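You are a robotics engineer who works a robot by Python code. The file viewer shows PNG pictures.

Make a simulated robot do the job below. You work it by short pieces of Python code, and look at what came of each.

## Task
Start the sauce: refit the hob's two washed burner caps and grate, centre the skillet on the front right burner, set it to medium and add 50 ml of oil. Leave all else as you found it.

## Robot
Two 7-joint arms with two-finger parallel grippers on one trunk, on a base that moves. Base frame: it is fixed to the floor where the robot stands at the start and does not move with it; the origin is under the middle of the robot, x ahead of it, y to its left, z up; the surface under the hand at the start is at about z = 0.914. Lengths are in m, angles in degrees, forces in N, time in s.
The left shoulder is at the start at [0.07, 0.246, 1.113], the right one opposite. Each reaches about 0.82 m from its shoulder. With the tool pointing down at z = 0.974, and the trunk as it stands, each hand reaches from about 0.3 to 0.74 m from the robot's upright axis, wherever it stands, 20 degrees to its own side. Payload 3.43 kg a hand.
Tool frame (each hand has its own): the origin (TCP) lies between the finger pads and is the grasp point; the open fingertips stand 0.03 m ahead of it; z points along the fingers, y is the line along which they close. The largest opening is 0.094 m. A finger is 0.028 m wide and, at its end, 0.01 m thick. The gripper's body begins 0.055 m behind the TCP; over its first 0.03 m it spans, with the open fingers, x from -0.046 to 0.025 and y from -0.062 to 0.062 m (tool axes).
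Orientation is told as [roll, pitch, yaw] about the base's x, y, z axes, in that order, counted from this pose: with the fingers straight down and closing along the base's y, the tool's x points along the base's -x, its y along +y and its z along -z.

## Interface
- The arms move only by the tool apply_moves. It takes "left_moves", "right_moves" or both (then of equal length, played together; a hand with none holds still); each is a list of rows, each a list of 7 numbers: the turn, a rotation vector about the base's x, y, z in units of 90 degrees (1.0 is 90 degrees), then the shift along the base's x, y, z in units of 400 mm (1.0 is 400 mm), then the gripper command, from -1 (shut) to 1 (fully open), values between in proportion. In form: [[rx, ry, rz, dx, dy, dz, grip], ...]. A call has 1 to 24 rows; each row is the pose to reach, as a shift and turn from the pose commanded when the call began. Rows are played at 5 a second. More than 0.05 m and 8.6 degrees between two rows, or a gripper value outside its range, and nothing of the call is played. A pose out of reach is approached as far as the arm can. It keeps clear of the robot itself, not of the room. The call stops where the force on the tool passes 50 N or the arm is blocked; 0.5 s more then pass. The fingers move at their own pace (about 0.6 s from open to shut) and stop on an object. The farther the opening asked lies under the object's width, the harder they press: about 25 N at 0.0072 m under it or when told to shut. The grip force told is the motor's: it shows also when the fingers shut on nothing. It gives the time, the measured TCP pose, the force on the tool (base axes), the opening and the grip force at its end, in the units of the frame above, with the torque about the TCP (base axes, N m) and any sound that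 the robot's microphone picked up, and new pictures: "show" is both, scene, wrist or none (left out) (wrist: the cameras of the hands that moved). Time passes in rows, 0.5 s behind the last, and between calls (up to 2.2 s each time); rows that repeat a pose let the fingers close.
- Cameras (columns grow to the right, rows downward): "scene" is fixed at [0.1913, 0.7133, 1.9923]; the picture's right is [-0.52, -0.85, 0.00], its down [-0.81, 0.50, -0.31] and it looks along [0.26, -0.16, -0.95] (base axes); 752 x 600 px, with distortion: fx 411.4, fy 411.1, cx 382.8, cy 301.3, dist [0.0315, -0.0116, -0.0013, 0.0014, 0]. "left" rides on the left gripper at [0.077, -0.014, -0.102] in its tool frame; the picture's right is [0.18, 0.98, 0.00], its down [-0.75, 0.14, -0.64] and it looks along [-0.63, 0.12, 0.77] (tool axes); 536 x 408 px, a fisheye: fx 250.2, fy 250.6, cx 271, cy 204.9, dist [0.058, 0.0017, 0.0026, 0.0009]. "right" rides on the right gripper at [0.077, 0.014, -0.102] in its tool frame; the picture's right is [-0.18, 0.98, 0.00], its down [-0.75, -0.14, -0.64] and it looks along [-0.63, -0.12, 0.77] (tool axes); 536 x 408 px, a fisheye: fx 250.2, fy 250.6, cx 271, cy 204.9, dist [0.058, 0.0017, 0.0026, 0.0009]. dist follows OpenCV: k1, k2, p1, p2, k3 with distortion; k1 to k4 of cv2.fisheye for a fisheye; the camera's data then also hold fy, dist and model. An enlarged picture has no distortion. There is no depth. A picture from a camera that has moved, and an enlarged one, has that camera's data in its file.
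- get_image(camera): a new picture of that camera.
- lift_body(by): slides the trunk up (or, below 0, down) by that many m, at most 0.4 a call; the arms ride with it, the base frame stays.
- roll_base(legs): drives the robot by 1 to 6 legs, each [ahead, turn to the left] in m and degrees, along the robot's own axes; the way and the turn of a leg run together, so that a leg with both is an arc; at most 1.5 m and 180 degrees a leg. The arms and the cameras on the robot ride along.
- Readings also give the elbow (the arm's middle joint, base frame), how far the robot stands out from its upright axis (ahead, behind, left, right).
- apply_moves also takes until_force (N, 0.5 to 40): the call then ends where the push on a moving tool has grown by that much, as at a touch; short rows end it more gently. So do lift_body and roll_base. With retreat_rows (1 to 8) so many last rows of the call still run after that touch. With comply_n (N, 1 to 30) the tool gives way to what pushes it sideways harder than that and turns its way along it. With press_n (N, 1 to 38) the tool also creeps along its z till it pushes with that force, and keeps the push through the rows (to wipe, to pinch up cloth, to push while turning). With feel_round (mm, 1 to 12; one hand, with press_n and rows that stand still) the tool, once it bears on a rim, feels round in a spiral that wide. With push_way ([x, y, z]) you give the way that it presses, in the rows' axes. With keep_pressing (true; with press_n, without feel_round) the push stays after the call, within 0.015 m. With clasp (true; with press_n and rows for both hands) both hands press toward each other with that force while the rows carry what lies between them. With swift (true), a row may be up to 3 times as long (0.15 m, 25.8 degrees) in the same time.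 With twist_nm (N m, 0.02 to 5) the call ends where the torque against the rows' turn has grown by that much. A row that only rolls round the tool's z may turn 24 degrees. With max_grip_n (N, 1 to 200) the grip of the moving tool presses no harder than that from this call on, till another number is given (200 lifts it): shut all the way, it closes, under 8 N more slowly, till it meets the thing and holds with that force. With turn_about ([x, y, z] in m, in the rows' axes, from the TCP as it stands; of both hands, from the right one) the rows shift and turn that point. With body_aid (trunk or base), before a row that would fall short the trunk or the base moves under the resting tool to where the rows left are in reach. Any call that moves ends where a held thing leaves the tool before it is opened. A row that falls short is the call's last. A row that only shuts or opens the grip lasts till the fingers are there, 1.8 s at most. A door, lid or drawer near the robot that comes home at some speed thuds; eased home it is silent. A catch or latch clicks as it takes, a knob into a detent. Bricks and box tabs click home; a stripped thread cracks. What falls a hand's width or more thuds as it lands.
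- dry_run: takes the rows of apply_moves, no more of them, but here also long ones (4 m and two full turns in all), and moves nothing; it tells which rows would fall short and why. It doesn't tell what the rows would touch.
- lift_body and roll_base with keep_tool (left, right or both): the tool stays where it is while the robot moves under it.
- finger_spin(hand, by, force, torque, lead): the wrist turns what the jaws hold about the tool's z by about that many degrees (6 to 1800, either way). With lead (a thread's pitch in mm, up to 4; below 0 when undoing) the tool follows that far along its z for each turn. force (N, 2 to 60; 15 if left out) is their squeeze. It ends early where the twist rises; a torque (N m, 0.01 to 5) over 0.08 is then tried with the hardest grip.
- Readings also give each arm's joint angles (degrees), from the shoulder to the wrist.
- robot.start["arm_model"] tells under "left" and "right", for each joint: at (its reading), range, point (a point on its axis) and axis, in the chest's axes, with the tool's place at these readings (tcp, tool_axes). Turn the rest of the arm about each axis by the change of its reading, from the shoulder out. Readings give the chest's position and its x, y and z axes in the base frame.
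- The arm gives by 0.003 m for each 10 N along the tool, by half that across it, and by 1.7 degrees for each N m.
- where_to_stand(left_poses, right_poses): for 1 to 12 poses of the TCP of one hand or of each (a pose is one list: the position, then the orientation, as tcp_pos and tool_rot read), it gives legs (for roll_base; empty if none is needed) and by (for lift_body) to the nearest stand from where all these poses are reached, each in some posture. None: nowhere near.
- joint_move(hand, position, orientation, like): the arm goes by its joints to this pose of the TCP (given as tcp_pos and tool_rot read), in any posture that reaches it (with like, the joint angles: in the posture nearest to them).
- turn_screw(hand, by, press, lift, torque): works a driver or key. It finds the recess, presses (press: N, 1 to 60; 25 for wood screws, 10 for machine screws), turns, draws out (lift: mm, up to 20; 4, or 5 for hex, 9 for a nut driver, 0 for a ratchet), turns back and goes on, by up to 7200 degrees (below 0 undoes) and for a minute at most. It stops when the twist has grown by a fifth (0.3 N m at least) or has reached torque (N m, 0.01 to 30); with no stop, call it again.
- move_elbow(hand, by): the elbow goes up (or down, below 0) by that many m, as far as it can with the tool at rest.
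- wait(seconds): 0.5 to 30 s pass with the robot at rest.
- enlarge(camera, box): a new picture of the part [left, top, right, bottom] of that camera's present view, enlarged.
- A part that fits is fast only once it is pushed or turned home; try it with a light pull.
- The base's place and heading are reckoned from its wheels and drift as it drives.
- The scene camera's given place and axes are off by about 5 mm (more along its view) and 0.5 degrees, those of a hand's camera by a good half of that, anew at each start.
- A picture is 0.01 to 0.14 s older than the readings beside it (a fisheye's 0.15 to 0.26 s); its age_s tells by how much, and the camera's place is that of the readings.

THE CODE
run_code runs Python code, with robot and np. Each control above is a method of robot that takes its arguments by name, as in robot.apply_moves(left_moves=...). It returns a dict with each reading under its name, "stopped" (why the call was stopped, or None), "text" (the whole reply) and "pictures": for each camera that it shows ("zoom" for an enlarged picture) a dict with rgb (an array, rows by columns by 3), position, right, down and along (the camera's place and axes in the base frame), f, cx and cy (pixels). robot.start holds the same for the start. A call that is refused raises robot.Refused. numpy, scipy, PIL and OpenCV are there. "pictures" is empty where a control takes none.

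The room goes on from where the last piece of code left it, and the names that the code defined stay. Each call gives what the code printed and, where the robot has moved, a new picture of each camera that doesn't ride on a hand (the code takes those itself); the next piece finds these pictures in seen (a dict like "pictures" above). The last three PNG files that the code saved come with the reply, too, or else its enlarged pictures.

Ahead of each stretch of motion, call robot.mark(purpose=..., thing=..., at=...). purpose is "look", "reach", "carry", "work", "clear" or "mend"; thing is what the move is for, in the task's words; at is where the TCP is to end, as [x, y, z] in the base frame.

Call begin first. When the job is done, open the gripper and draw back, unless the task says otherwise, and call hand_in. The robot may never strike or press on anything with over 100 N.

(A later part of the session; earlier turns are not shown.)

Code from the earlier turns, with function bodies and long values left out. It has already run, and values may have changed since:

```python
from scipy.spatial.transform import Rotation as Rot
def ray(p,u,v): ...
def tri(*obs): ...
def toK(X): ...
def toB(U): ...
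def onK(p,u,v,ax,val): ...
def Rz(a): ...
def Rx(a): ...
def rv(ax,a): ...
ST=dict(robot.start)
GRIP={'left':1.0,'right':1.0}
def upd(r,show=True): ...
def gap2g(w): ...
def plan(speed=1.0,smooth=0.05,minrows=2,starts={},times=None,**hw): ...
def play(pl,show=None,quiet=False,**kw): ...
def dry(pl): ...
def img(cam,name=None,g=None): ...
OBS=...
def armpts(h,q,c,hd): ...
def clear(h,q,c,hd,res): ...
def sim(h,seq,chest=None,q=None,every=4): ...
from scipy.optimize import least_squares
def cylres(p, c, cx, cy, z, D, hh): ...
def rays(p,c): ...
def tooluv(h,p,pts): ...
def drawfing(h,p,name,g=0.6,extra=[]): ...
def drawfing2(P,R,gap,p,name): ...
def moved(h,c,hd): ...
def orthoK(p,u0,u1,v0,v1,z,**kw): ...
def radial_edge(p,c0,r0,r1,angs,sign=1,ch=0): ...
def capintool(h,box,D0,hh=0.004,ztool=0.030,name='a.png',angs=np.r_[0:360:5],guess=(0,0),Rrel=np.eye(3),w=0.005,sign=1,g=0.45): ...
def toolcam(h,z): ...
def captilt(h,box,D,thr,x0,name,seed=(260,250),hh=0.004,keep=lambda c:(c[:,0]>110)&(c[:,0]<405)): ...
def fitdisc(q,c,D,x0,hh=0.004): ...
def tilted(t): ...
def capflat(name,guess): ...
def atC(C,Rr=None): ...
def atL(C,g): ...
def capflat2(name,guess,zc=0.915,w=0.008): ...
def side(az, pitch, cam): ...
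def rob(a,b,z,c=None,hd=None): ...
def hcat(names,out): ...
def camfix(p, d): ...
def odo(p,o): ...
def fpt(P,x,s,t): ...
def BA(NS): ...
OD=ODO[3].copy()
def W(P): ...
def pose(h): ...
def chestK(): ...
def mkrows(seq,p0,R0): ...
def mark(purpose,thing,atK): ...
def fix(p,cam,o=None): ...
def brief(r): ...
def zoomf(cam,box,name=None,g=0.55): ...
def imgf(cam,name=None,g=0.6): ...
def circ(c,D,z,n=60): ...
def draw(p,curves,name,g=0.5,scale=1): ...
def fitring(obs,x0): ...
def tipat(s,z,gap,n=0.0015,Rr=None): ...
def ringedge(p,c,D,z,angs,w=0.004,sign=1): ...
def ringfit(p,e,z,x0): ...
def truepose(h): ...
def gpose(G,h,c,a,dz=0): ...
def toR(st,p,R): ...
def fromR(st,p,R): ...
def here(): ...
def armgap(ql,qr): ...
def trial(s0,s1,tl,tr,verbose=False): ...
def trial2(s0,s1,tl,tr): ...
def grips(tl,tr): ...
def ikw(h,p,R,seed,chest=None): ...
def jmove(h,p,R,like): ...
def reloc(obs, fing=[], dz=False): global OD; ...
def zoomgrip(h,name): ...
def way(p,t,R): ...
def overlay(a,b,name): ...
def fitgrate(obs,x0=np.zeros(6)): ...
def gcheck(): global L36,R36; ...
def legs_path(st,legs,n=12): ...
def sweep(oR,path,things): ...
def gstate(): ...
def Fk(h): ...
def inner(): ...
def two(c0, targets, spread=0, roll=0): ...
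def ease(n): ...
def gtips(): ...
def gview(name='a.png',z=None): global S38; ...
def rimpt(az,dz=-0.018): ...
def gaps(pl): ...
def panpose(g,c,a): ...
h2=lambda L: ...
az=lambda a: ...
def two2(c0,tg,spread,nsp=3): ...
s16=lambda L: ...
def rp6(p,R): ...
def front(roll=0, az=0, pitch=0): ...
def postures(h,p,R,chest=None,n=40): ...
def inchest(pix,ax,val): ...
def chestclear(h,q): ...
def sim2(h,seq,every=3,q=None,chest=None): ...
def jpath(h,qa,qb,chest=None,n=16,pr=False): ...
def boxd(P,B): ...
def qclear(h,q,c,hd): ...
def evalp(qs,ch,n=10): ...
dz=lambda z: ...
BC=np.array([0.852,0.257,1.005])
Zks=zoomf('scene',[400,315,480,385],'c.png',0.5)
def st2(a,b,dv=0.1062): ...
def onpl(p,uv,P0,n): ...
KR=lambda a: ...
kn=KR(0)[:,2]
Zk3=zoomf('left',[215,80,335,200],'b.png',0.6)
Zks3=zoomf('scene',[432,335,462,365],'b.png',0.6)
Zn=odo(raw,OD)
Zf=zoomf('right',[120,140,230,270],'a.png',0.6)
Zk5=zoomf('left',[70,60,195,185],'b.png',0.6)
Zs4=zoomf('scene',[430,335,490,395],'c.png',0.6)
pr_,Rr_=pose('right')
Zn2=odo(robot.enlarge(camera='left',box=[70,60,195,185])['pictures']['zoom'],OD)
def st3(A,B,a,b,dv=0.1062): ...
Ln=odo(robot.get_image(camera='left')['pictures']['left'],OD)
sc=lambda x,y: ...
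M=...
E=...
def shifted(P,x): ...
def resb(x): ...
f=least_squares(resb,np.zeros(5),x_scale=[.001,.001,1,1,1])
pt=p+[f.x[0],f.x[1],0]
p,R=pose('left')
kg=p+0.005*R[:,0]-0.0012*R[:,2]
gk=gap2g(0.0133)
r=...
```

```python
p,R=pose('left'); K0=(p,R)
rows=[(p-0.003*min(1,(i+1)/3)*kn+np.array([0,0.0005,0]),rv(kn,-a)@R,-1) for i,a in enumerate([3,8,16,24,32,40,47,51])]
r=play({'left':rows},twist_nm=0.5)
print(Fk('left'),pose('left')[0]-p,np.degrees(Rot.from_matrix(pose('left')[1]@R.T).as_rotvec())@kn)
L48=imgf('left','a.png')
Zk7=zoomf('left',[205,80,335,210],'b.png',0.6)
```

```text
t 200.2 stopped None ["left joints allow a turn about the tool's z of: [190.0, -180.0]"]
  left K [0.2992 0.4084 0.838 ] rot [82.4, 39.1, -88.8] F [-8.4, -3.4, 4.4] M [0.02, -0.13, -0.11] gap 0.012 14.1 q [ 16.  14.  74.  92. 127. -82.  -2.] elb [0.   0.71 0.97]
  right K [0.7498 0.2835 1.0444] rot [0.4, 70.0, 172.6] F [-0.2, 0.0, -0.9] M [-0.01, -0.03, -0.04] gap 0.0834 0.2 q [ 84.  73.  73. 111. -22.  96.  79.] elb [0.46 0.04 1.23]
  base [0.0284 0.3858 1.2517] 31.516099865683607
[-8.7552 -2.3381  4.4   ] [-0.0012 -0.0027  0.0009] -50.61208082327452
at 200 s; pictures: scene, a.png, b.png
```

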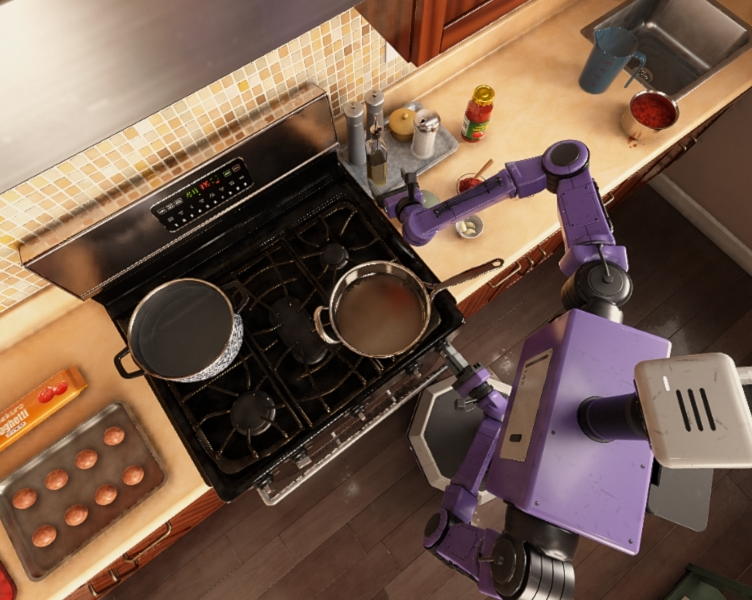

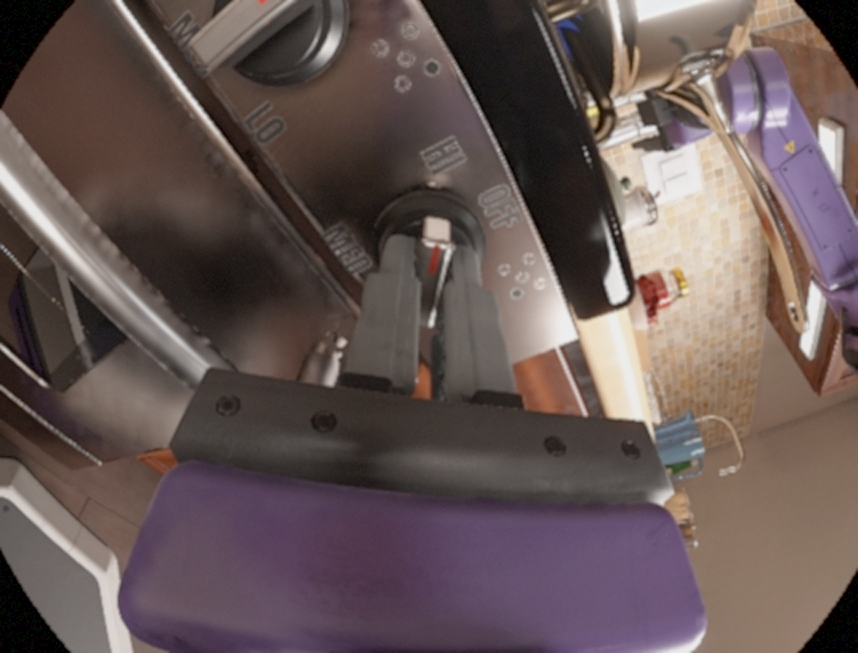

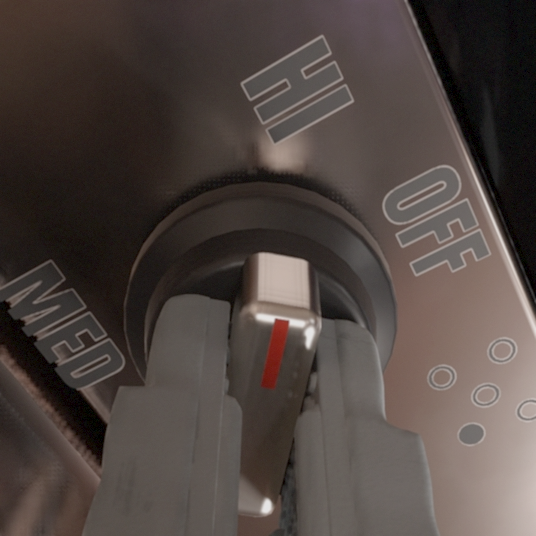

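```python
Zfl=zoomf('left',[320,0,420,90],'c.png',0.6)
p1,R1=pose('left')
axp=K0[0]+0.0033*K0[1][:,0]
a0=-np.degrees(Rot.from_matrix(R1@K0[1].T).as_rotvec())@kn
# commanded pose lags the measured one by the arm's give: take that out on the way
give=p1-(K0[0]-0.003*kn+np.array([0,0.0005,0])); give-=kn*(give@kn); print(a0,give)
rel=0.6*give-0.002*kn
rows=[]
for i,s in enumerate(ease(11)):
    D=rv(kn,-(157-a0)*s); rows.append((axp+D@(p1-axp)+rel*min(1,(i+1)/3),D@R1,-1))
sim2('left',rows,5); dry({'left':rows})
r=play({'left':rows},twist_nm=0.5)
print(Fk('left'),pose('left')[0]-axp,np.degrees(Rot.from_matrix(pose('left')[1]@K0[1].T).as_rotvec())@kn)
L49=imgf('left','a.png')
Zk8=zoomf('left',[205,80,335,210],'b.png',0.6)
```

```text
50.61208082327452 [ 0.     -0.0032  0.0008]
0 [0.299 0.408 0.838] [ 16.  14.  75.  92. 126. -81.   1.] err 0.000 elb [-0.    0.71  0.97] chest (0.078, 'fore') {'knobs': (0.003, 'finger'), 'ovenh': (0.033, 'finger'), 'stove': (0.033, 'finger')}
5 [0.298 0.406 0.842] [ 10.  15.  81.  93. 119. -76.  54.] err 0.000 elb [-0.03  0.7   0.97] chest (0.075, 'fore') {'knobs': (0.009, 'finger'), 'ovenh': (0.031, 'finger'), 'stove': (0.033, 'finger')}
10 [0.298 0.408 0.844] [  6.  16.  86.  93. 114. -71.  98.] err 0.000 elb [-0.05  0.69  0.97] chest (0.076, 'fore') {'knobs': (0.003, 'finger'), 'stove': (0.035, 'finger')}
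11 rows: every row is in reach
t 202.7 stopped None ["left joints allow a turn about the tool's z of: [290.0, -70.0]"]
  left K [0.3004 0.4097 0.8421] rot [75.7, -66.2, -70.9] F [-6.4, 0.1, -1.4] M [0.03, -0.26, 0.17] gap 0.012 14.3 q [  6.  16.  86.  93. 113. -70.  98.] elb [-0.04  0.69  0.97]
  right K [0.7502 0.2839 1.0442] rot [0.4, 70.0, 172.7] F [-0.2, -1.3, 0.3] M [0.02, 0.01, -0.03] gap 0.0834 0.1 q [ 84.  73.  73. 111. -22.  96.  79.] elb [0.45 0.04 1.23]
  base [0.0293 0.3863 1.2529] 31.516099865683607
[-6.3388  0.8885 -1.4   ] [-0.0004 -0.0014  0.0017] -156.81398422509136
at 203 s; pictures: scene, c.png, a.png, b.png
```

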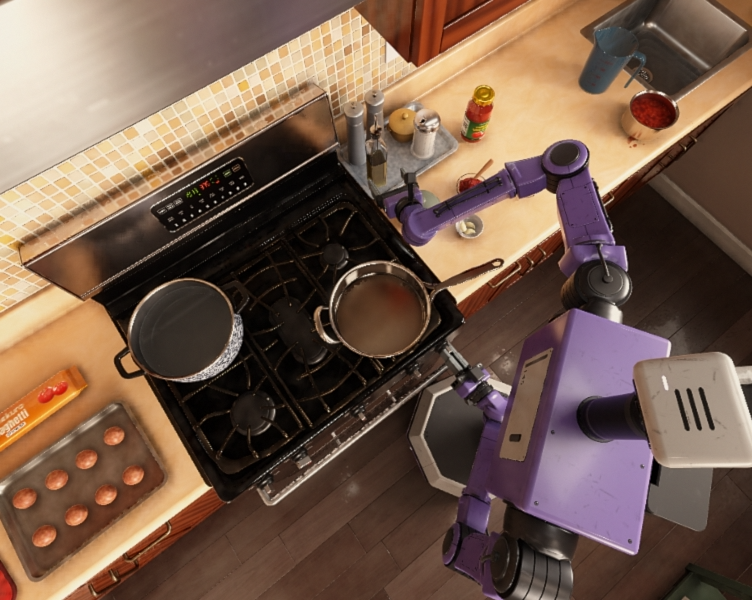

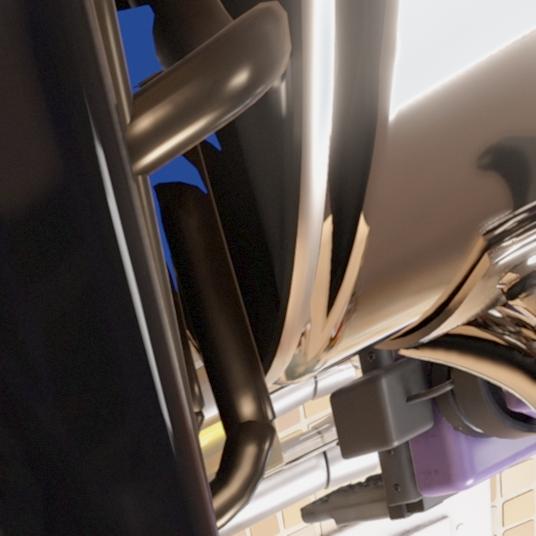

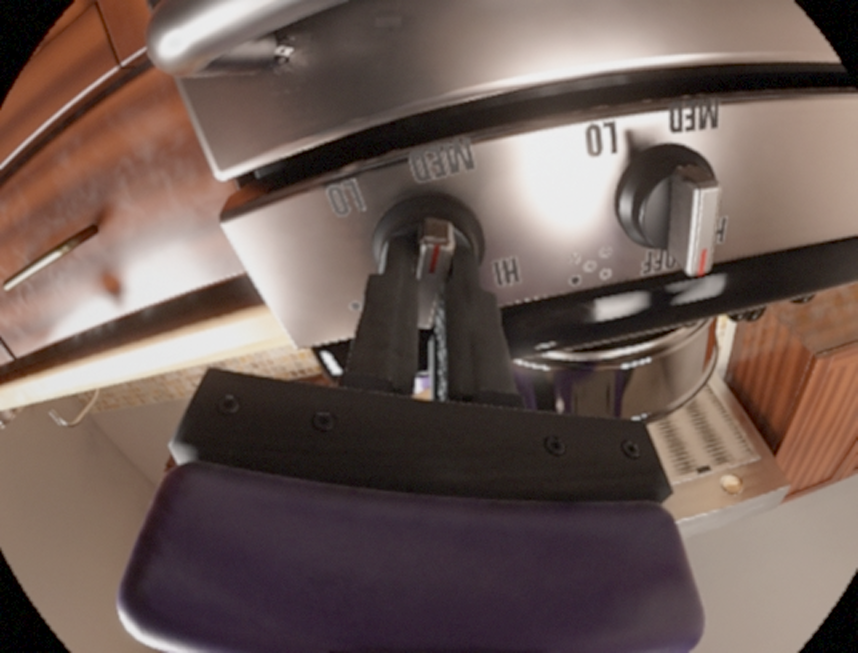

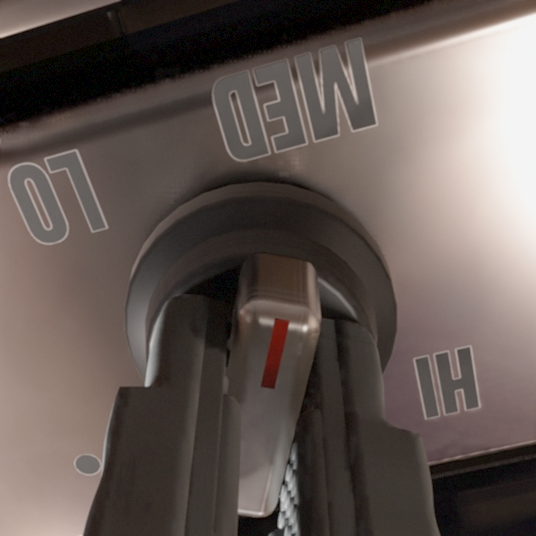

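```python
Zb1=zoomf('right',[205,70,335,205],'a.png',0.7)
Zb2=zoomf('right',[225,60,315,140],'b.png',0.7)
Zo2=zoomf('scene',[340,110,420,195],'c.png',0.7)
```

```text
at 203 s; pictures: a.png, b.png, c.png
```

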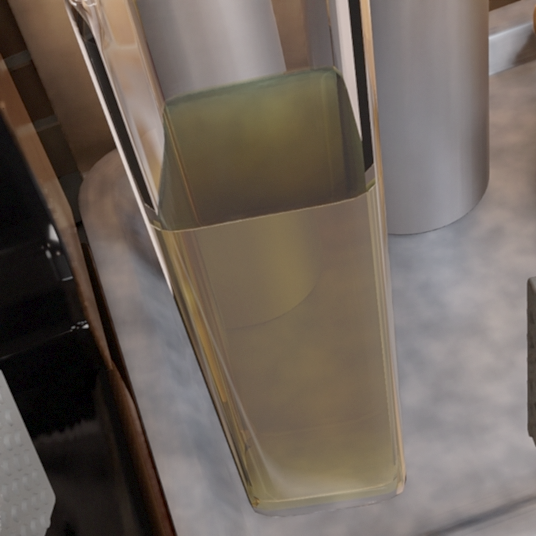

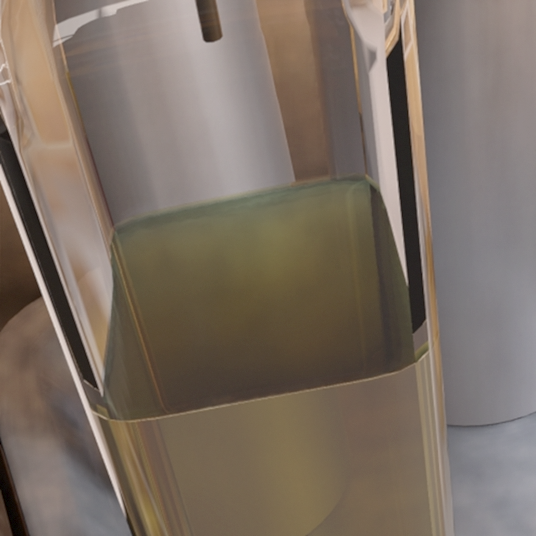

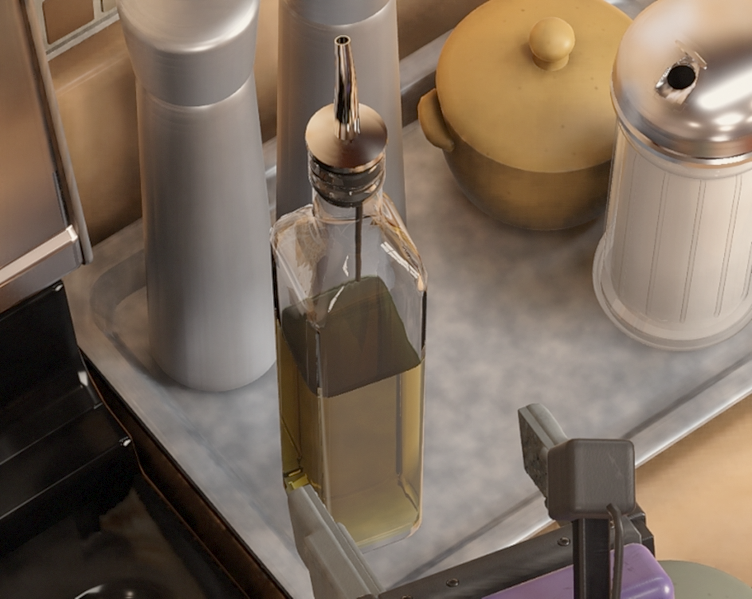

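```python
def sq(P,edges,z,yaw=-15):
    A=Rz(-yaw); o={}
    for k,pts in edges.items():
        X=np.array([A@(onK(P,*uv,2,z)-BC) for uv in pts]); o[k]=X[:,0 if k in('front','back') else 1]
    return o
eh=dict(left=[(112,255),(102,390)],right=[(381,197),(412,335)],back=[(135,221),(345,177)],front=[(160,417),(390,374)])
es=dict(left=[(282,322),(311,386)],right=[(386,286),(418,357)],back=[(293,305),(368,277)],front=[(332,396),(408,371)])
for P,e in((Zb2,eh),(Zo2,es)):
    for z in(1.02,1.025,1.03,1.035):
        o=sq(P,e,z); m={k:v.mean() for k,v in o.items()}
        print(z,'along',round((m['front']+m['back'])/2,4),'lat',round((m['left']+m['right'])/2,4),'size',round(m['back']-m['front'],4),round(m['left']-m['right'],4),{k:np.diff(v).round(4) for k,v in o.items()})
for z in(0.915,0.917,0.92): print(z,[Rz(15)@(onK(Zb1,*uv,2,z)-BC) for uv in((252,507),(275,516),(390,499),(406,485))])
print(sq(Zb2,dict(left=[(88,400)],right=[(438,335)]),1.028))
print(pose('right'))
drawfing2(*truepose('right'),Zo2,'a.png')
```

```text
1.02 along 0.0028 lat 0.0015 size 0.0474 0.0448 {'left': array([0.0015]), 'right': array([-0.0011]), 'back': array([0.0006]), 'front': array([0.0003])}
1.025 along -0.0041 lat 0.0009 size 0.0456 0.043 {'left': array([0.0014]), 'right': array([-0.0011]), 'back': array([0.0005]), 'front': array([0.0003])}
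1.03 along -0.011 lat 0.0003 size 0.0438 0.0413 {'left': array([0.0014]), 'right': array([-0.001]), 'back': array([0.0005]), 'front': array([0.0002])}
1.035 along -0.0179 lat -0.0002 size 0.0419 0.0396 {'left': array([0.0013]), 'right': array([-0.001]), 'back': array([0.0005]), 'front': array([0.0002])}
1.02 along 0.0053 lat -0.0019 size 0.0457 0.0441 {'left': array([0.0006]), 'right': array([0.0011]), 'back': array([0.0009]), 'front': array([-0.0007])}
1.025 along 0.0018 lat -0.0005 size 0.0454 0.0439 {'left': array([0.0006]), 'right': array([0.0011]), 'back': array([0.0009]), 'front': array([-0.0007])}
1.03 along -0.0017 lat 0.0009 size 0.0452 0.0436 {'left': array([0.0006]), 'right': array([0.0011]), 'back': array([0.0009]), 'front': array([-0.0007])}
1.035 along -0.0052 lat 0.0022 size 0.045 0.0434 {'left': array([0.0006]), 'right': array([0.0011]), 'back': array([0.0009]), 'front': array([-0.0007])}
0.915 [array([-0.0263,  0.024 , -0.09  ]), array([-0.0308,  0.0169, -0.09  ]), array([-0.0305, -0.0189, -0.09  ]), array([-0.0263, -0.0243, -0.09  ])]
0.917 [array([-0.0276,  0.0236, -0.088 ]), array([-0.032 ,  0.0167, -0.088 ]), array([-0.0318, -0.0188, -0.088 ]), array([-0.0276, -0.0242, -0.088 ])]
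0.92 [array([-0.0295,  0.0232, -0.085 ]), array([-0.0339,  0.0163, -0.085 ]), array([-0.0336, -0.0187, -0.085 ]), array([-0.0295, -0.0241, -0.085 ])]
{'left': array([0.0243]), 'right': array([-0.0244])}
(array([0.7502, 0.2839, 1.0442]), array([[ 0.3313, -0.2548,  0.9085],
       [-0.085 , -0.967 , -0.2402],
       [ 0.9397,  0.0024, -0.342 ]]))
a.png -1 0 [[320.0, 491.0], [331.0, 551.0]]
a.png -1 0.01 [[296.0, 500.0], [307.0, 560.0]]
a.png 1 0 [[524.0, 418.0], [531.0, 479.0]]
a.png 1 0.01 [[548.0, 409.0], [555.0, 470.0]]
at 203 s; pictures: a.png
```

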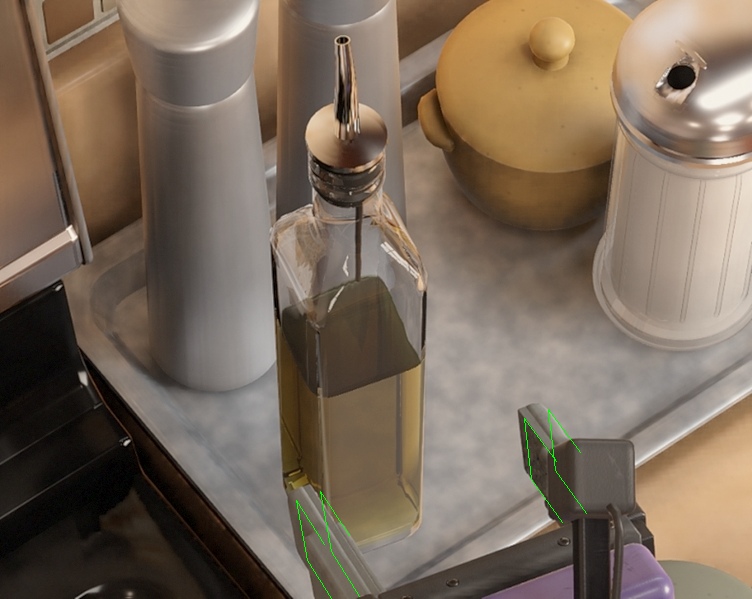

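```python
BG=BC+Rz(-15)@[-0.004,0.0005,0]; RB_=front(0,-15,20)
def BR(al,th): return Rz(al)@Rx(-th)@Rz(15)@RB_
TIP=np.array([0.004,0,0.176])
def pourpose(tip,al,th): return np.array(tip)-Rz(al)@Rx(-th)@TIP,BR(al,th),-1
pL,RL=pose('left'); g2=gap2g(0.034)
GRIP['left']=g2
wl=[(pL-0.045*kn,RL,g2),(np.array([0.21,0.52,0.87]),front(-125,-5,3),g2),(np.array([0.17,0.64,0.95]),front(-90,0,0),g2)]
pll=plan(left=wl,speed=0.8,smooth=0.04); GRIP['left']=-1
sim2('left',pll['left'],2); dry(pll)
ob=OBS.pop('oil')
for al in(15,35,55):
    print('alpha',al)
    q=sim2('right',[(BG,RB_,-1)],0)
    w=[(BG+[-0.005,0,0.05],RB_,-1),(BG+[-0.07,0.04,0.11],BR(0,0),-1),pourpose([0.515,0.495,1.215],al,55),pourpose([0.51,0.50,1.11],al,90),pourpose([0.508,0.505,1.045],al,120),pourpose([0.508,0.505,1.03],al,140)]
    pp=plan(right=w,starts={'right':(BG,RB_)})
    sim2('right',pp['right'],4,q=q); dry({'right':[(BG,RB_,-1)]+pp['right']})
```

```text
0 [0.285 0.41  0.844] [  5.  18.  85.  95. 112. -72.  99.] err 0.000 elb [-0.05  0.7   0.97] chest (0.066, 'fore') {'knobs': (0.015, 'finger')}
2 [0.244 0.439 0.853] [  5.  27.  82. 103. 110. -74.  93.] err 0.000 elb [-0.08  0.73  0.98] chest (0.048, 'fore') {}
4 [0.226 0.483 0.862] [  9.  37.  80. 109. 108. -74.  85.] err 0.000 elb [-0.09  0.78  1.  ] chest (0.057, 'fore') {}
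6 [0.208 0.526 0.875] [ 12.  46.  77. 116. 105. -74.  77.] err 0.000 elb [-0.1   0.81  1.04] chest (0.076, 'fore') {}
8 [0.194 0.569 0.903] [ 14.  56.  77. 124. 104. -75.  67.] err 0.000 elb [-0.12  0.84  1.07] chest (0.1, 'fore') {}
10 [0.179 0.613 0.932] [ 16.  66.  76. 130. 102. -76.  59.] err 0.000 elb [-0.14  0.87  1.11] chest (0.115, 'hand') {}
12 [0.17 0.64 0.95] [ 18.  73.  76. 134. 100. -76.  56.] err 0.000 elb [-0.16  0.88  1.15] chest (0.105, 'hand') {}
13 rows: every row is in reach
alpha 15
0 [0.842 0.261 1.023] [ 81.  66.  75.  89. -13.  75.  86.] err 0.000 elb [0.47 0.07 1.22] chest (0.288, 'elbow') {'gpot': (0.023, 'hand')}
4 [0.725 0.311 1.114] [ 91.  81.  75. 123. -17.  86.  58.] err 0.000 elb [0.43 0.01 1.25] chest (0.25, 'fore') {}
8 [0.598 0.342 1.114] [ 91.  77.  67. 143. -44. 122.  19.] err 0.000 elb [0.44 0.03 1.24] chest (0.132, 'fore') {}
9 [0.572 0.348 1.114] [ 96.  70.  59. 144. -53. 136.   7.] err 0.009 elb [0.46 0.05 1.25] chest (0.113, 'fore') {'panh2': (0.034, 'hand')}
10 [0.556 0.349 1.113] [106.  62.  47. 144. -60. 149.  -2.] err 0.014 elb [0.48 0.08 1.28] chest (0.102, 'fore') {'panh': (0.037, 'hand'), 'panh2': (0.027, 'hand'), 'pan3': (0.033, 'finger')}
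11 [0.551 0.345 1.113] [114.  55.  36. 144. -62. 157.  -8.] err 0.014 elb [0.49 0.11 1.31] chest (0.096, 'fore') {'panh': (0.031, 'hand'), 'panh2': (0.022, 'hand'), 'pan3': (0.03, 'finger')}
12 [0.55  0.34  1.112] [120.  48.  28. 144. -62. 162. -11.] err 0.012 elb [0.49 0.14 1.33] chest (0.092, 'fore') {'panh': (0.024, 'hand'), 'panh2': (0.018, 'hand'), 'pan3': (0.033, 'finger')}
13 [0.551 0.336 1.112] [125.  39.  22. 144. -58. 163. -10.] err 0.010 elb [0.48 0.17 1.36] chest (0.089, 'fore') {'panh': (0.017, 'hand'), 'panh2': (0.014, 'hand')}
14 [0.55  0.335 1.113] [127.  31.  18. 144. -52. 164.  -9.] err 0.007 elb [0.48 0.21 1.38] chest (0.086, 'fore') {'panh': (0.013, 'hand'), 'panh2': (0.013, 'hand')}
15 [0.549 0.338 1.117] [129.  24.  16. 144. -48. 164. -11.] err 0.004 elb [0.47 0.24 1.4 ] chest (0.084, 'fore') {'panh': (0.015, 'hand'), 'panh2': (0.012, 'hand')}
16 [0.547 0.345 1.123] [130.  18.  15. 144. -43. 164. -13.] err 0.001 elb [0.46 0.27 1.41] chest (0.082, 'fore') {'panh': (0.019, 'hand'), 'panh2': (0.014, 'hand')}
20 [0.535 0.389 1.16 ] [135.   1.  18. 143. -30. 161. -33.] err 0.000 elb [0.41 0.33 1.44] chest (0.084, 'fore') {'panh2': (0.032, 'hand'), 'pan': (0.027, 'cam'), 'pan2': (0.029, 'cam'), 'pan3': (0.028, 'cam')}
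21 [0.533 0.395 1.165] [136.  -0.  18. 143. -29. 160. -35.] err 0.000 elb [0.4  0.34 1.44] chest (0.085, 'fore') {'panh2': (0.036, 'hand'), 'pan': (0.028, 'cam'), 'pan2': (0.029, 'cam'), 'pan3': (0.029, 'cam')}
23 rows: right hand would fall short: row 11, 12, 13, 14, 15, 16, 17, 18 (row 11: joint 4 at its end (1 is at the shoulder); short by 0.023 m and 7.0 degrees; another posture of the arm reaches the last pose; with body_aid the robot looks for a place from which the rows are in reach)
alpha 35
0 [0.842 0.261 1.023] [ 81.  66.  75.  89. -13.  75.  86.] err 0.000 elb [0.47 0.07 1.22] chest (0.288, 'elbow') {'gpot': (0.022, 'hand')}
4 [0.741 0.314 1.114] [ 90.  82.  75. 120. -16.  77.  63.] err 0.000 elb [0.42 0.01 1.25] chest (0.263, 'fore') {}
8 [0.651 0.351 1.114] [ 89.  86.  71. 137. -31.  83.  38.] err 0.000 elb [ 0.41 -0.01  1.24] chest (0.186, 'fore') {}
12 [0.6   0.367 1.113] [ 86.  86.  66. 144. -46.  90.   9.] err 0.000 elb [ 0.41 -0.01  1.24] chest (0.136, 'fore') {'panh': (0.021, 'hand'), 'panh2': (0.033, 'hand')}
16 [0.602 0.362 1.117] [ 84.  83.  63. 141. -64.  97. -17.] err 0.000 elb [0.42 0.   1.23] chest (0.137, 'fore') {'panh': (-0.006, 'hand'), 'panh2': (0.012, 'fore')}
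20 [0.58  0.395 1.15 ] [ 84.  78.  62. 141. -76. 104. -50.] err 0.000 elb [0.44 0.02 1.23] chest (0.123, 'fore') {'panh': (0.003, 'hand'), 'panh2': (0.014, 'fore'), 'pan': (0.027, 'cam'), 'pan3': (0.027, 'cam'), 'pan2': (0.036, 'cam')}
22 [0.57  0.41  1.165] [ 85.  76.  63. 142. -77. 104. -61.] err 0.000 elb [0.44 0.03 1.23] chest (0.118, 'fore') {'panh': (0.012, 'fore'), 'panh2': (0.022, 'cam'), 'pan': (0.028, 'cam'), 'pan3': (0.028, 'cam'), 'pan2': (0.035, 'cam')}
24 rows: every row is in reach
alpha 55
0 [0.842 0.262 1.023] [ 81.  66.  75.  89. -13.  75.  86.] err 0.000 elb [0.47 0.07 1.22] chest (0.288, 'elbow') {'gpot': (0.022, 'hand')}
4 [0.753 0.318 1.114] [ 89.  82.  76. 118. -16.  71.  67.] err 0.000 elb [0.42 0.01 1.24] chest (0.272, 'fore') {}
8 [0.69  0.365 1.114] [ 88.  87.  72. 128. -28.  61.  52.] err 0.000 elb [ 0.41 -0.01  1.24] chest (0.231, 'fore') {}
12 [0.639 0.403 1.113] [ 87.  89.  71. 134. -32.  49.  30.] err 0.000 elb [ 0.4  -0.02  1.24] chest (0.205, 'fore') {'panh': (0.037, 'fore')}
16 [0.647 0.4   1.113] [ 85.  87.  68. 131. -53.  56.  13.] err 0.000 elb [ 0.41 -0.01  1.24] chest (0.21, 'fore') {'panh': (0.012, 'fore'), 'panh2': (0.019, 'hand')}
20 [0.625 0.418 1.139] [ 84.  84.  67. 132. -69.  64. -13.] err 0.000 elb [0.42 0.   1.23] chest (0.195, 'fore') {'panh': (-0.003, 'hand'), 'panh2': (0.009, 'fore'), 'pan3': (0.029, 'cam'), 'pan': (0.029, 'cam')}
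23 [0.598 0.437 1.165] [ 85.  83.  67. 135. -74.  66. -30.] err 0.000 elb [0.42 0.   1.24] chest (0.179, 'fore') {'panh': (0.003, 'fore'), 'panh2': (0.018, 'cam'), 'pan3': (0.028, 'cam'), 'pan': (0.028, 'cam')}
25 rows: every row is in reach
at 203 s; pictures: scene
```

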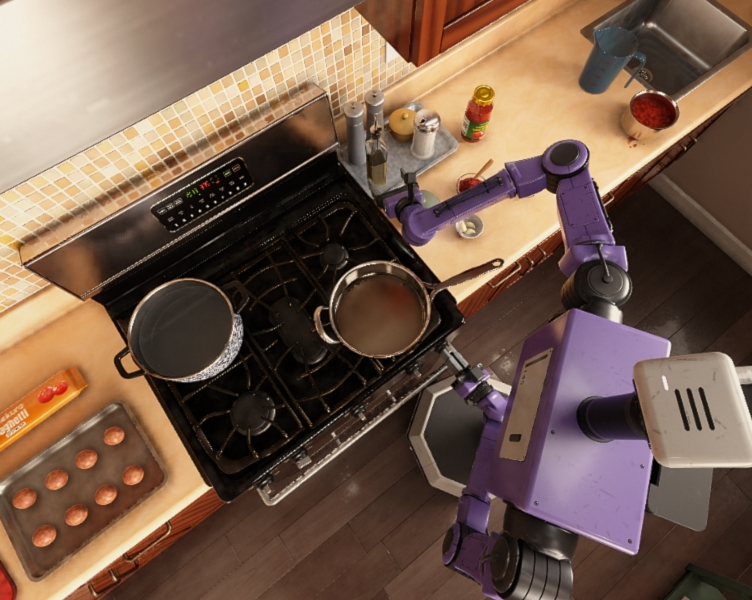

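```python
def BD(al,th,ph=20): return Rz(al)@Rx(-th)@Rz(ph)
def pourpose(tip,al,th,ph=20): return np.array(tip)-BD(al,th,ph)@TIP,BD(al,th,ph)@Rz(15)@RB_,-1
print(pourpose([0,0,0],50,90,-25)[1][:,2],pourpose([0,0,0],50,90,25)[1][:,2])
sgn=25 if pourpose([0,0,0],50,90,25)[1][2,2]<0 else -25
for al in(45,):
    q=sim2('right',[(BG,RB_,-1)],0)
    w=[(BG+[-0.005,0,0.05],RB_,-1),(BG+[-0.07,0.04,0.11],BR(0,0),-1),pourpose([0.515,0.495,1.215],al,55,sgn),pourpose([0.51,0.50,1.11],al,90,sgn),pourpose([0.508,0.505,1.035],al,120,sgn),pourpose([0.508,0.505,1.02],al,140,sgn)]
    pp=plan(right=w,starts={'right':(BG,RB_)})
    sim2('right',pp['right'],3,q=q); dry({'right':[(BG,RB_,-1)]+pp['right']})
# let go of the knob
mark('clear','front right burner knob',wl[-1][0])
rows=[(pL-0.001*kn,RL,gap2g(0.02)),(pL-0.002*kn,RL,g2),(pL-0.004*kn,RL,g2),(pL-0.008*kn,RL,g2)]+pll['left']
r=play({'left':rows},max_grip_n=200)
L50=imgf('left','a.png')
Zks5=zoomf('scene',[400,315,480,385],'b.png',0.5)
```

```text
[0.8094 0.4326 0.3971] [ 0.8094  0.4326 -0.3971]
0 [0.841 0.262 1.023] [ 81.  66.  75.  89. -13.  75.  86.] err 0.000 elb [0.47 0.07 1.22] chest (0.288, 'elbow') {'gpot': (0.022, 'hand')}
3 [0.772 0.302 1.108] [ 90.  81.  77. 114. -10.  72.  69.] err 0.000 elb [0.43 0.01 1.25] chest (0.286, 'fore') {}
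6 [0.722 0.33  1.115] [ 91.  88.  76. 124.  -8.  61.  52.] err 0.000 elb [ 0.4  -0.01  1.25] chest (0.257, 'fore') {}
9 [0.676 0.356 1.115] [ 91.  92.  76. 131.   1.  51.  28.] err 0.000 elb [ 0.38 -0.03  1.25] chest (0.236, 'fore') {}
12 [0.633 0.38  1.115] [ 91.  94.  79. 136.  17.  47.  -3.] err 0.000 elb [ 0.38 -0.03  1.25] chest (0.217, 'fore') {}
15 [0.624 0.381 1.114] [ 90.  92.  80. 138.   8.  59. -23.] err 0.000 elb [ 0.39 -0.02  1.25] chest (0.198, 'fore') {}
18 [0.626 0.38  1.116] [ 87.  86.  77. 140. -15.  76. -37.] err 0.000 elb [ 0.41 -0.01  1.24] chest (0.175, 'fore') {}
21 [0.608 0.4   1.131] [ 86.  77.  73. 141. -39.  98. -58.] err 0.000 elb [0.44 0.03 1.24] chest (0.146, 'fore') {}
24 [0.585 0.423 1.156] [ 87.  69.  70. 141. -55. 114. -79.] err 0.000 elb [0.47 0.06 1.24] chest (0.126, 'fore') {'pan': (0.039, 'cam'), 'pan3': (0.039, 'cam')}
26 rows: every row is in reach
t 206.5 stopped None ["left joints allow a turn about the tool's z of: [230.0, -110.0]"]
  left K [0.1733 0.64   0.951 ] rot [89.7, -0.3, -82.6] F [0.3, 0.2, -0.4] M [0.03, 0.02, -0.03] gap 0.034 0.0 q [ 19.  73.  75. 134. 101. -76.  55.] elb [-0.15  0.88  1.14]
  right K [0.7496 0.283  1.0443] rot [0.5, 69.9, 172.7] F [-0.4, 0.0, 0.5] M [0.01, 0.0, -0.01] gap 0.0834 0.1 q [ 84.  73.  73. 111. -22.  96.  79.] elb [0.45 0.04 1.23]
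  base [0.031  0.3866 1.2526] 31.516099865683607
at 206 s; pictures: scene, a.png, b.png
```

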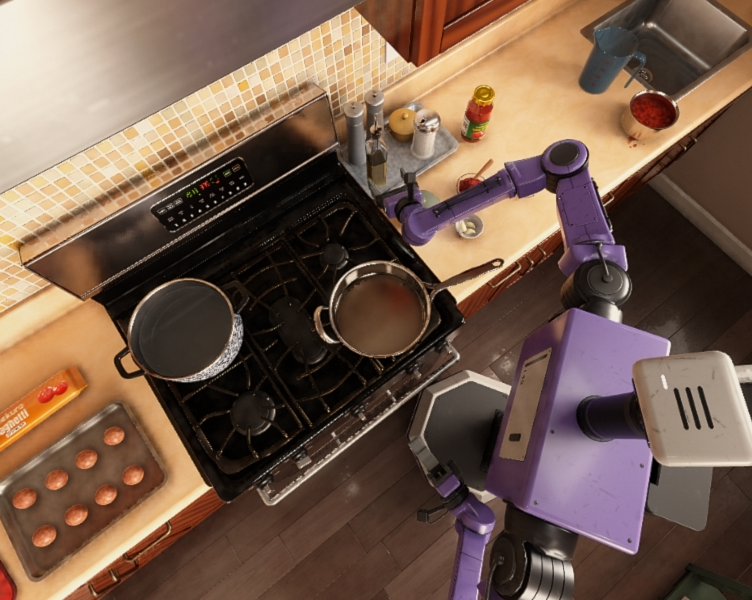

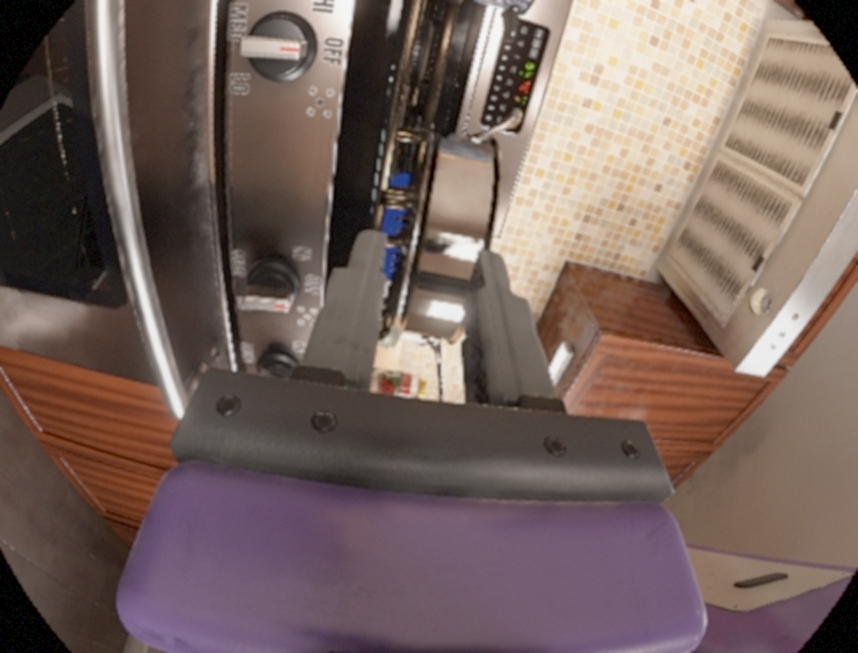

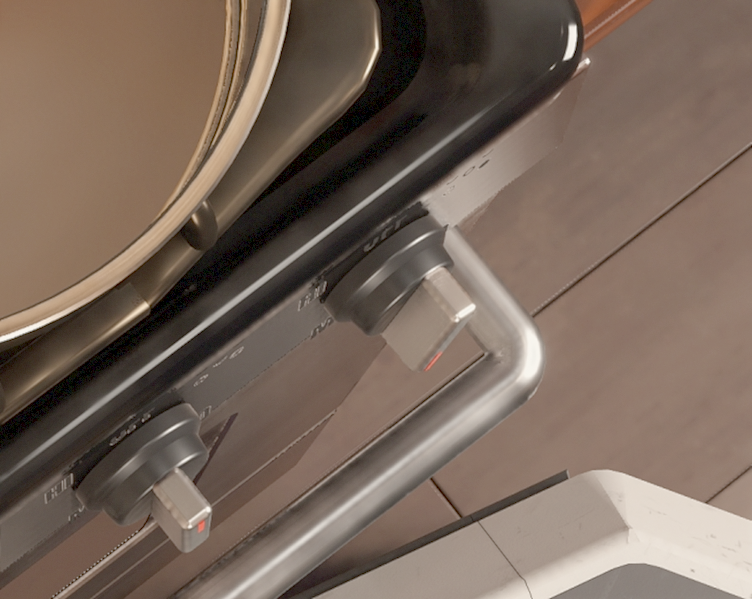

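```python
E=[onpl(Zks5,uv,np.array([0.3185,0.408,0.831]),kn) for uv in((427,370),(467,313))]; d=E[0]-E[1]; print('knob angle',np.degrees(np.arctan2(d[1],d[2])))
mark('reach','oil bottle',BG)
pl=plan(right=[(BG,RB_,gap2g(0.07))],speed=0.4)
r=play(pl)
assert not r['stopped'] and np.linalg.norm(Fk('right'))<3
R51=imgf('right','a.png')
Zb3=zoomf('right',[190,20,345,230],'b.png',0.7)
```

```text
knob angle 164.6597777350383
t 208.7 stopped None ["right joints allow a turn about the tool's z of: [90.0, -360.0]"]
  left K [0.1734 0.6401 0.9508] rot [89.9, -0.5, -82.6] F [0.1, 0.0, 0.9] M [0.01, -0.02, 0.04] gap 0.034 0.0 q [ 19.  73.  75. 134. 101. -76.  55.] elb [-0.16  0.88  1.15]
  right K [0.8491 0.258  1.003 ] rot [-0.4, 70.2, 171.5] F [0.6, -0.2, -0.5] M [-0.01, -0.01, 0.01] gap 0.0694 0.0 q [ 80.  64.  74.  85. -13.  74.  89.] elb [0.47 0.08 1.22]
  base [0.0309 0.3866 1.2526] 31.516099865683607
at 209 s; pictures: scene, a.png, b.png
```

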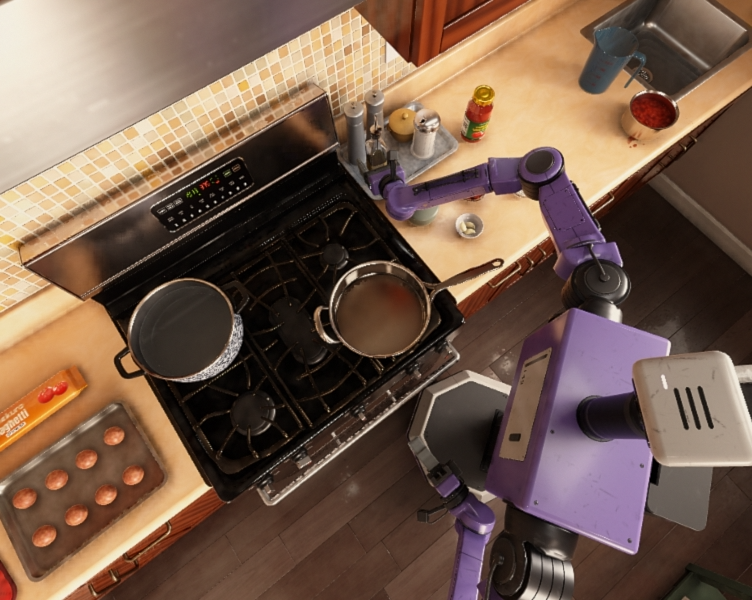

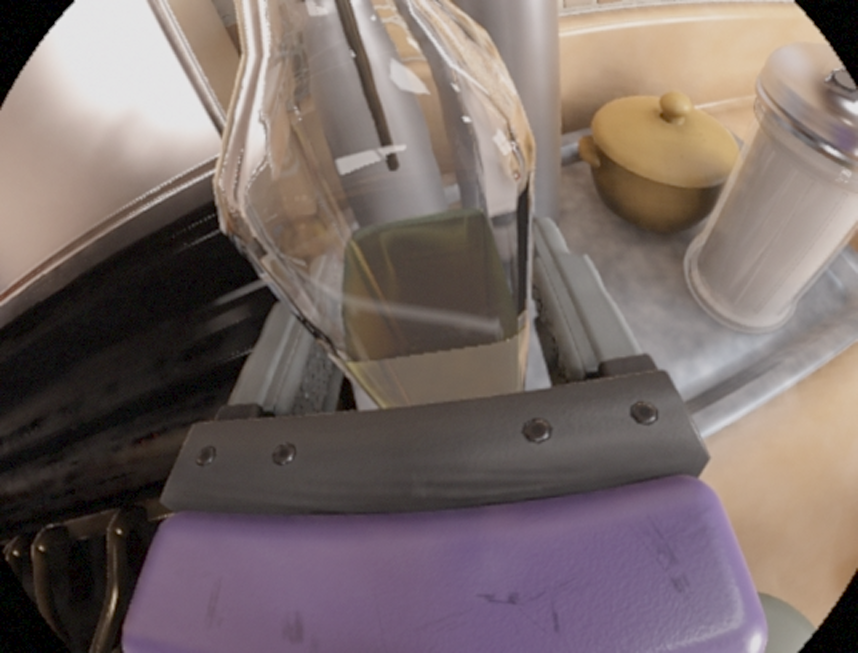

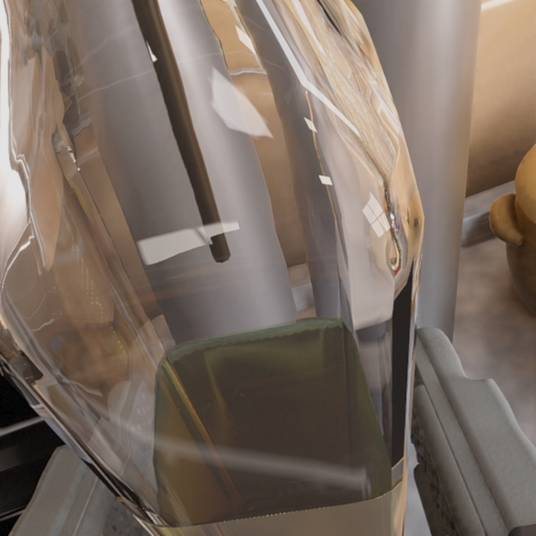

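```python
print('blade lateral',d,np.degrees(np.arcsin(d[1]/0.038)))
BP=pose('right')
r=play({'right':[(*BP,-1)]},max_grip_n=7)
assert not r['stopped']
BP=pose('right'); print(BP)
r=play({'right':[(*BP,-1)]},max_grip_n=200)
assert not r['stopped'] and ST['right_grasp_force']>15 and ST['right_finger_gap']>0.04
Zl0=zoomf('right',[195,110,345,260],'a.png',0.7)
WP=(np.array([0.69,0.355,1.125]),BR(25,0),-1)
mark('carry','oil bottle',WP[0])
pl=plan(right=[(BP[0]+[-0.003,0,0.05],RB_,-1),(BG+[-0.06,0.04,0.11],BR(-5,0),-1),WP],speed=0.6)
r=play(pl)
Ws=[]
for i in range(3):
    r=upd(robot.wait(seconds=2.0),False); Ws.append((r['right_mean force'],r['left_mean force'],r['right_moment'],r['time_s'])); print(Ws[-1])
Zl1=zoomf('right',[195,110,345,260],'b.png',0.7); Pl1=pose('right')
Zs5=zoomf('scene',[350,110,470,240],'c.png',0.6)
```

```text
blade lateral [-0.0045  0.0122 -0.0445] 18.737451023225187
t 210.7 stopped None ["right joints allow a turn about the tool's z of: [90.0, -360.0]"]
  left K [0.1736 0.64   0.9508] rot [89.9, -0.5, -82.6] F [-0.3, 0.5, 0.0] M [0.01, 0.01, 0.0] gap 0.034 0.0 q [ 19.  73.  75. 134. 101. -76.  55.] elb [-0.16  0.88  1.15]
  right K [0.8492 0.2577 1.0041] rot [-0.2, 70.3, 171.6] F [1.0, -0.6, 0.5] M [-0.01, 0.01, 0.02] gap 0.0538 4.5 q [ 80.  64.  74.  85. -13.  74.  89.] elb [0.47 0.08 1.22]
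  base [0.0312 0.3864 1.2527] 31.516099865683607
(array([0.8492, 0.2577, 1.0041]), array([[ 0.3249, -0.2638,  0.9082],
       [-0.09  , -0.9646, -0.248 ],
       [ 0.9415, -0.0012, -0.3371]]))
t 211.8 stopped None ["right joints allow a turn about the tool's z of: [90.0, -360.0]"]
  left K [0.1738 0.6401 0.9508] rot [89.9, -0.5, -82.6] F [0.3, -0.6, 0.3] M [0.02, 0.01, 0.01] gap 0.034 0.0 q [ 19.  73.  75. 134. 101. -76.  55.] elb [-0.16  0.88  1.15]
  right K [0.8496 0.2576 1.0041] rot [-0.2, 70.3, 171.7] F [-0.2, 0.1, 0.1] M [0.01, -0.03, 0.01] gap 0.0536 24.4 q [ 80.  64.  74.  85. -13.  74.  89.] elb [0.47 0.08 1.22]
  base [0.0315 0.3865 1.2526] 31.516099865683607
t 214.8 stopped None ["right joints allow a turn about the tool's z of: [100.0, -240.0]"]
  left K [0.174  0.6396 0.9504] rot [89.9, -0.5, -82.6] F [-0.1, -0.2, 0.9] M [0.03, 0.04, 0.02] gap 0.034 0.1 q [ 19.  73.  75. 134. 101. -76.  55.] elb [-0.16  0.88  1.15]
  right K [0.6906 0.3566 1.1261] rot [0.4, 69.5, -147.3] F [-0.4, 0.2, -5.0] M [0.01, 0.02, 0.05] gap 0.0536 24.7 q [ 94.  91.  74. 129.  -1.  53.  68.] elb [ 0.39 -0.02  1.25]
  base [0.0315 0.386  1.2514] 31.516099865683607
([0.07, 0.11, -4.39], [0.15, -0.04, 0.03], [0.0, -0.01, 0.02], 216.8)
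([0.09, 0.0, -4.7], [0.16, 0.02, 0.05], [-0.01, -0.02, -0.05], 218.8)
([0.04, -0.06, -4.84], [-0.02, -0.16, 0.15], [0.03, 0.0, 0.01], 220.8)
at 221 s; pictures: scene, a.png, b.png, c.png
```

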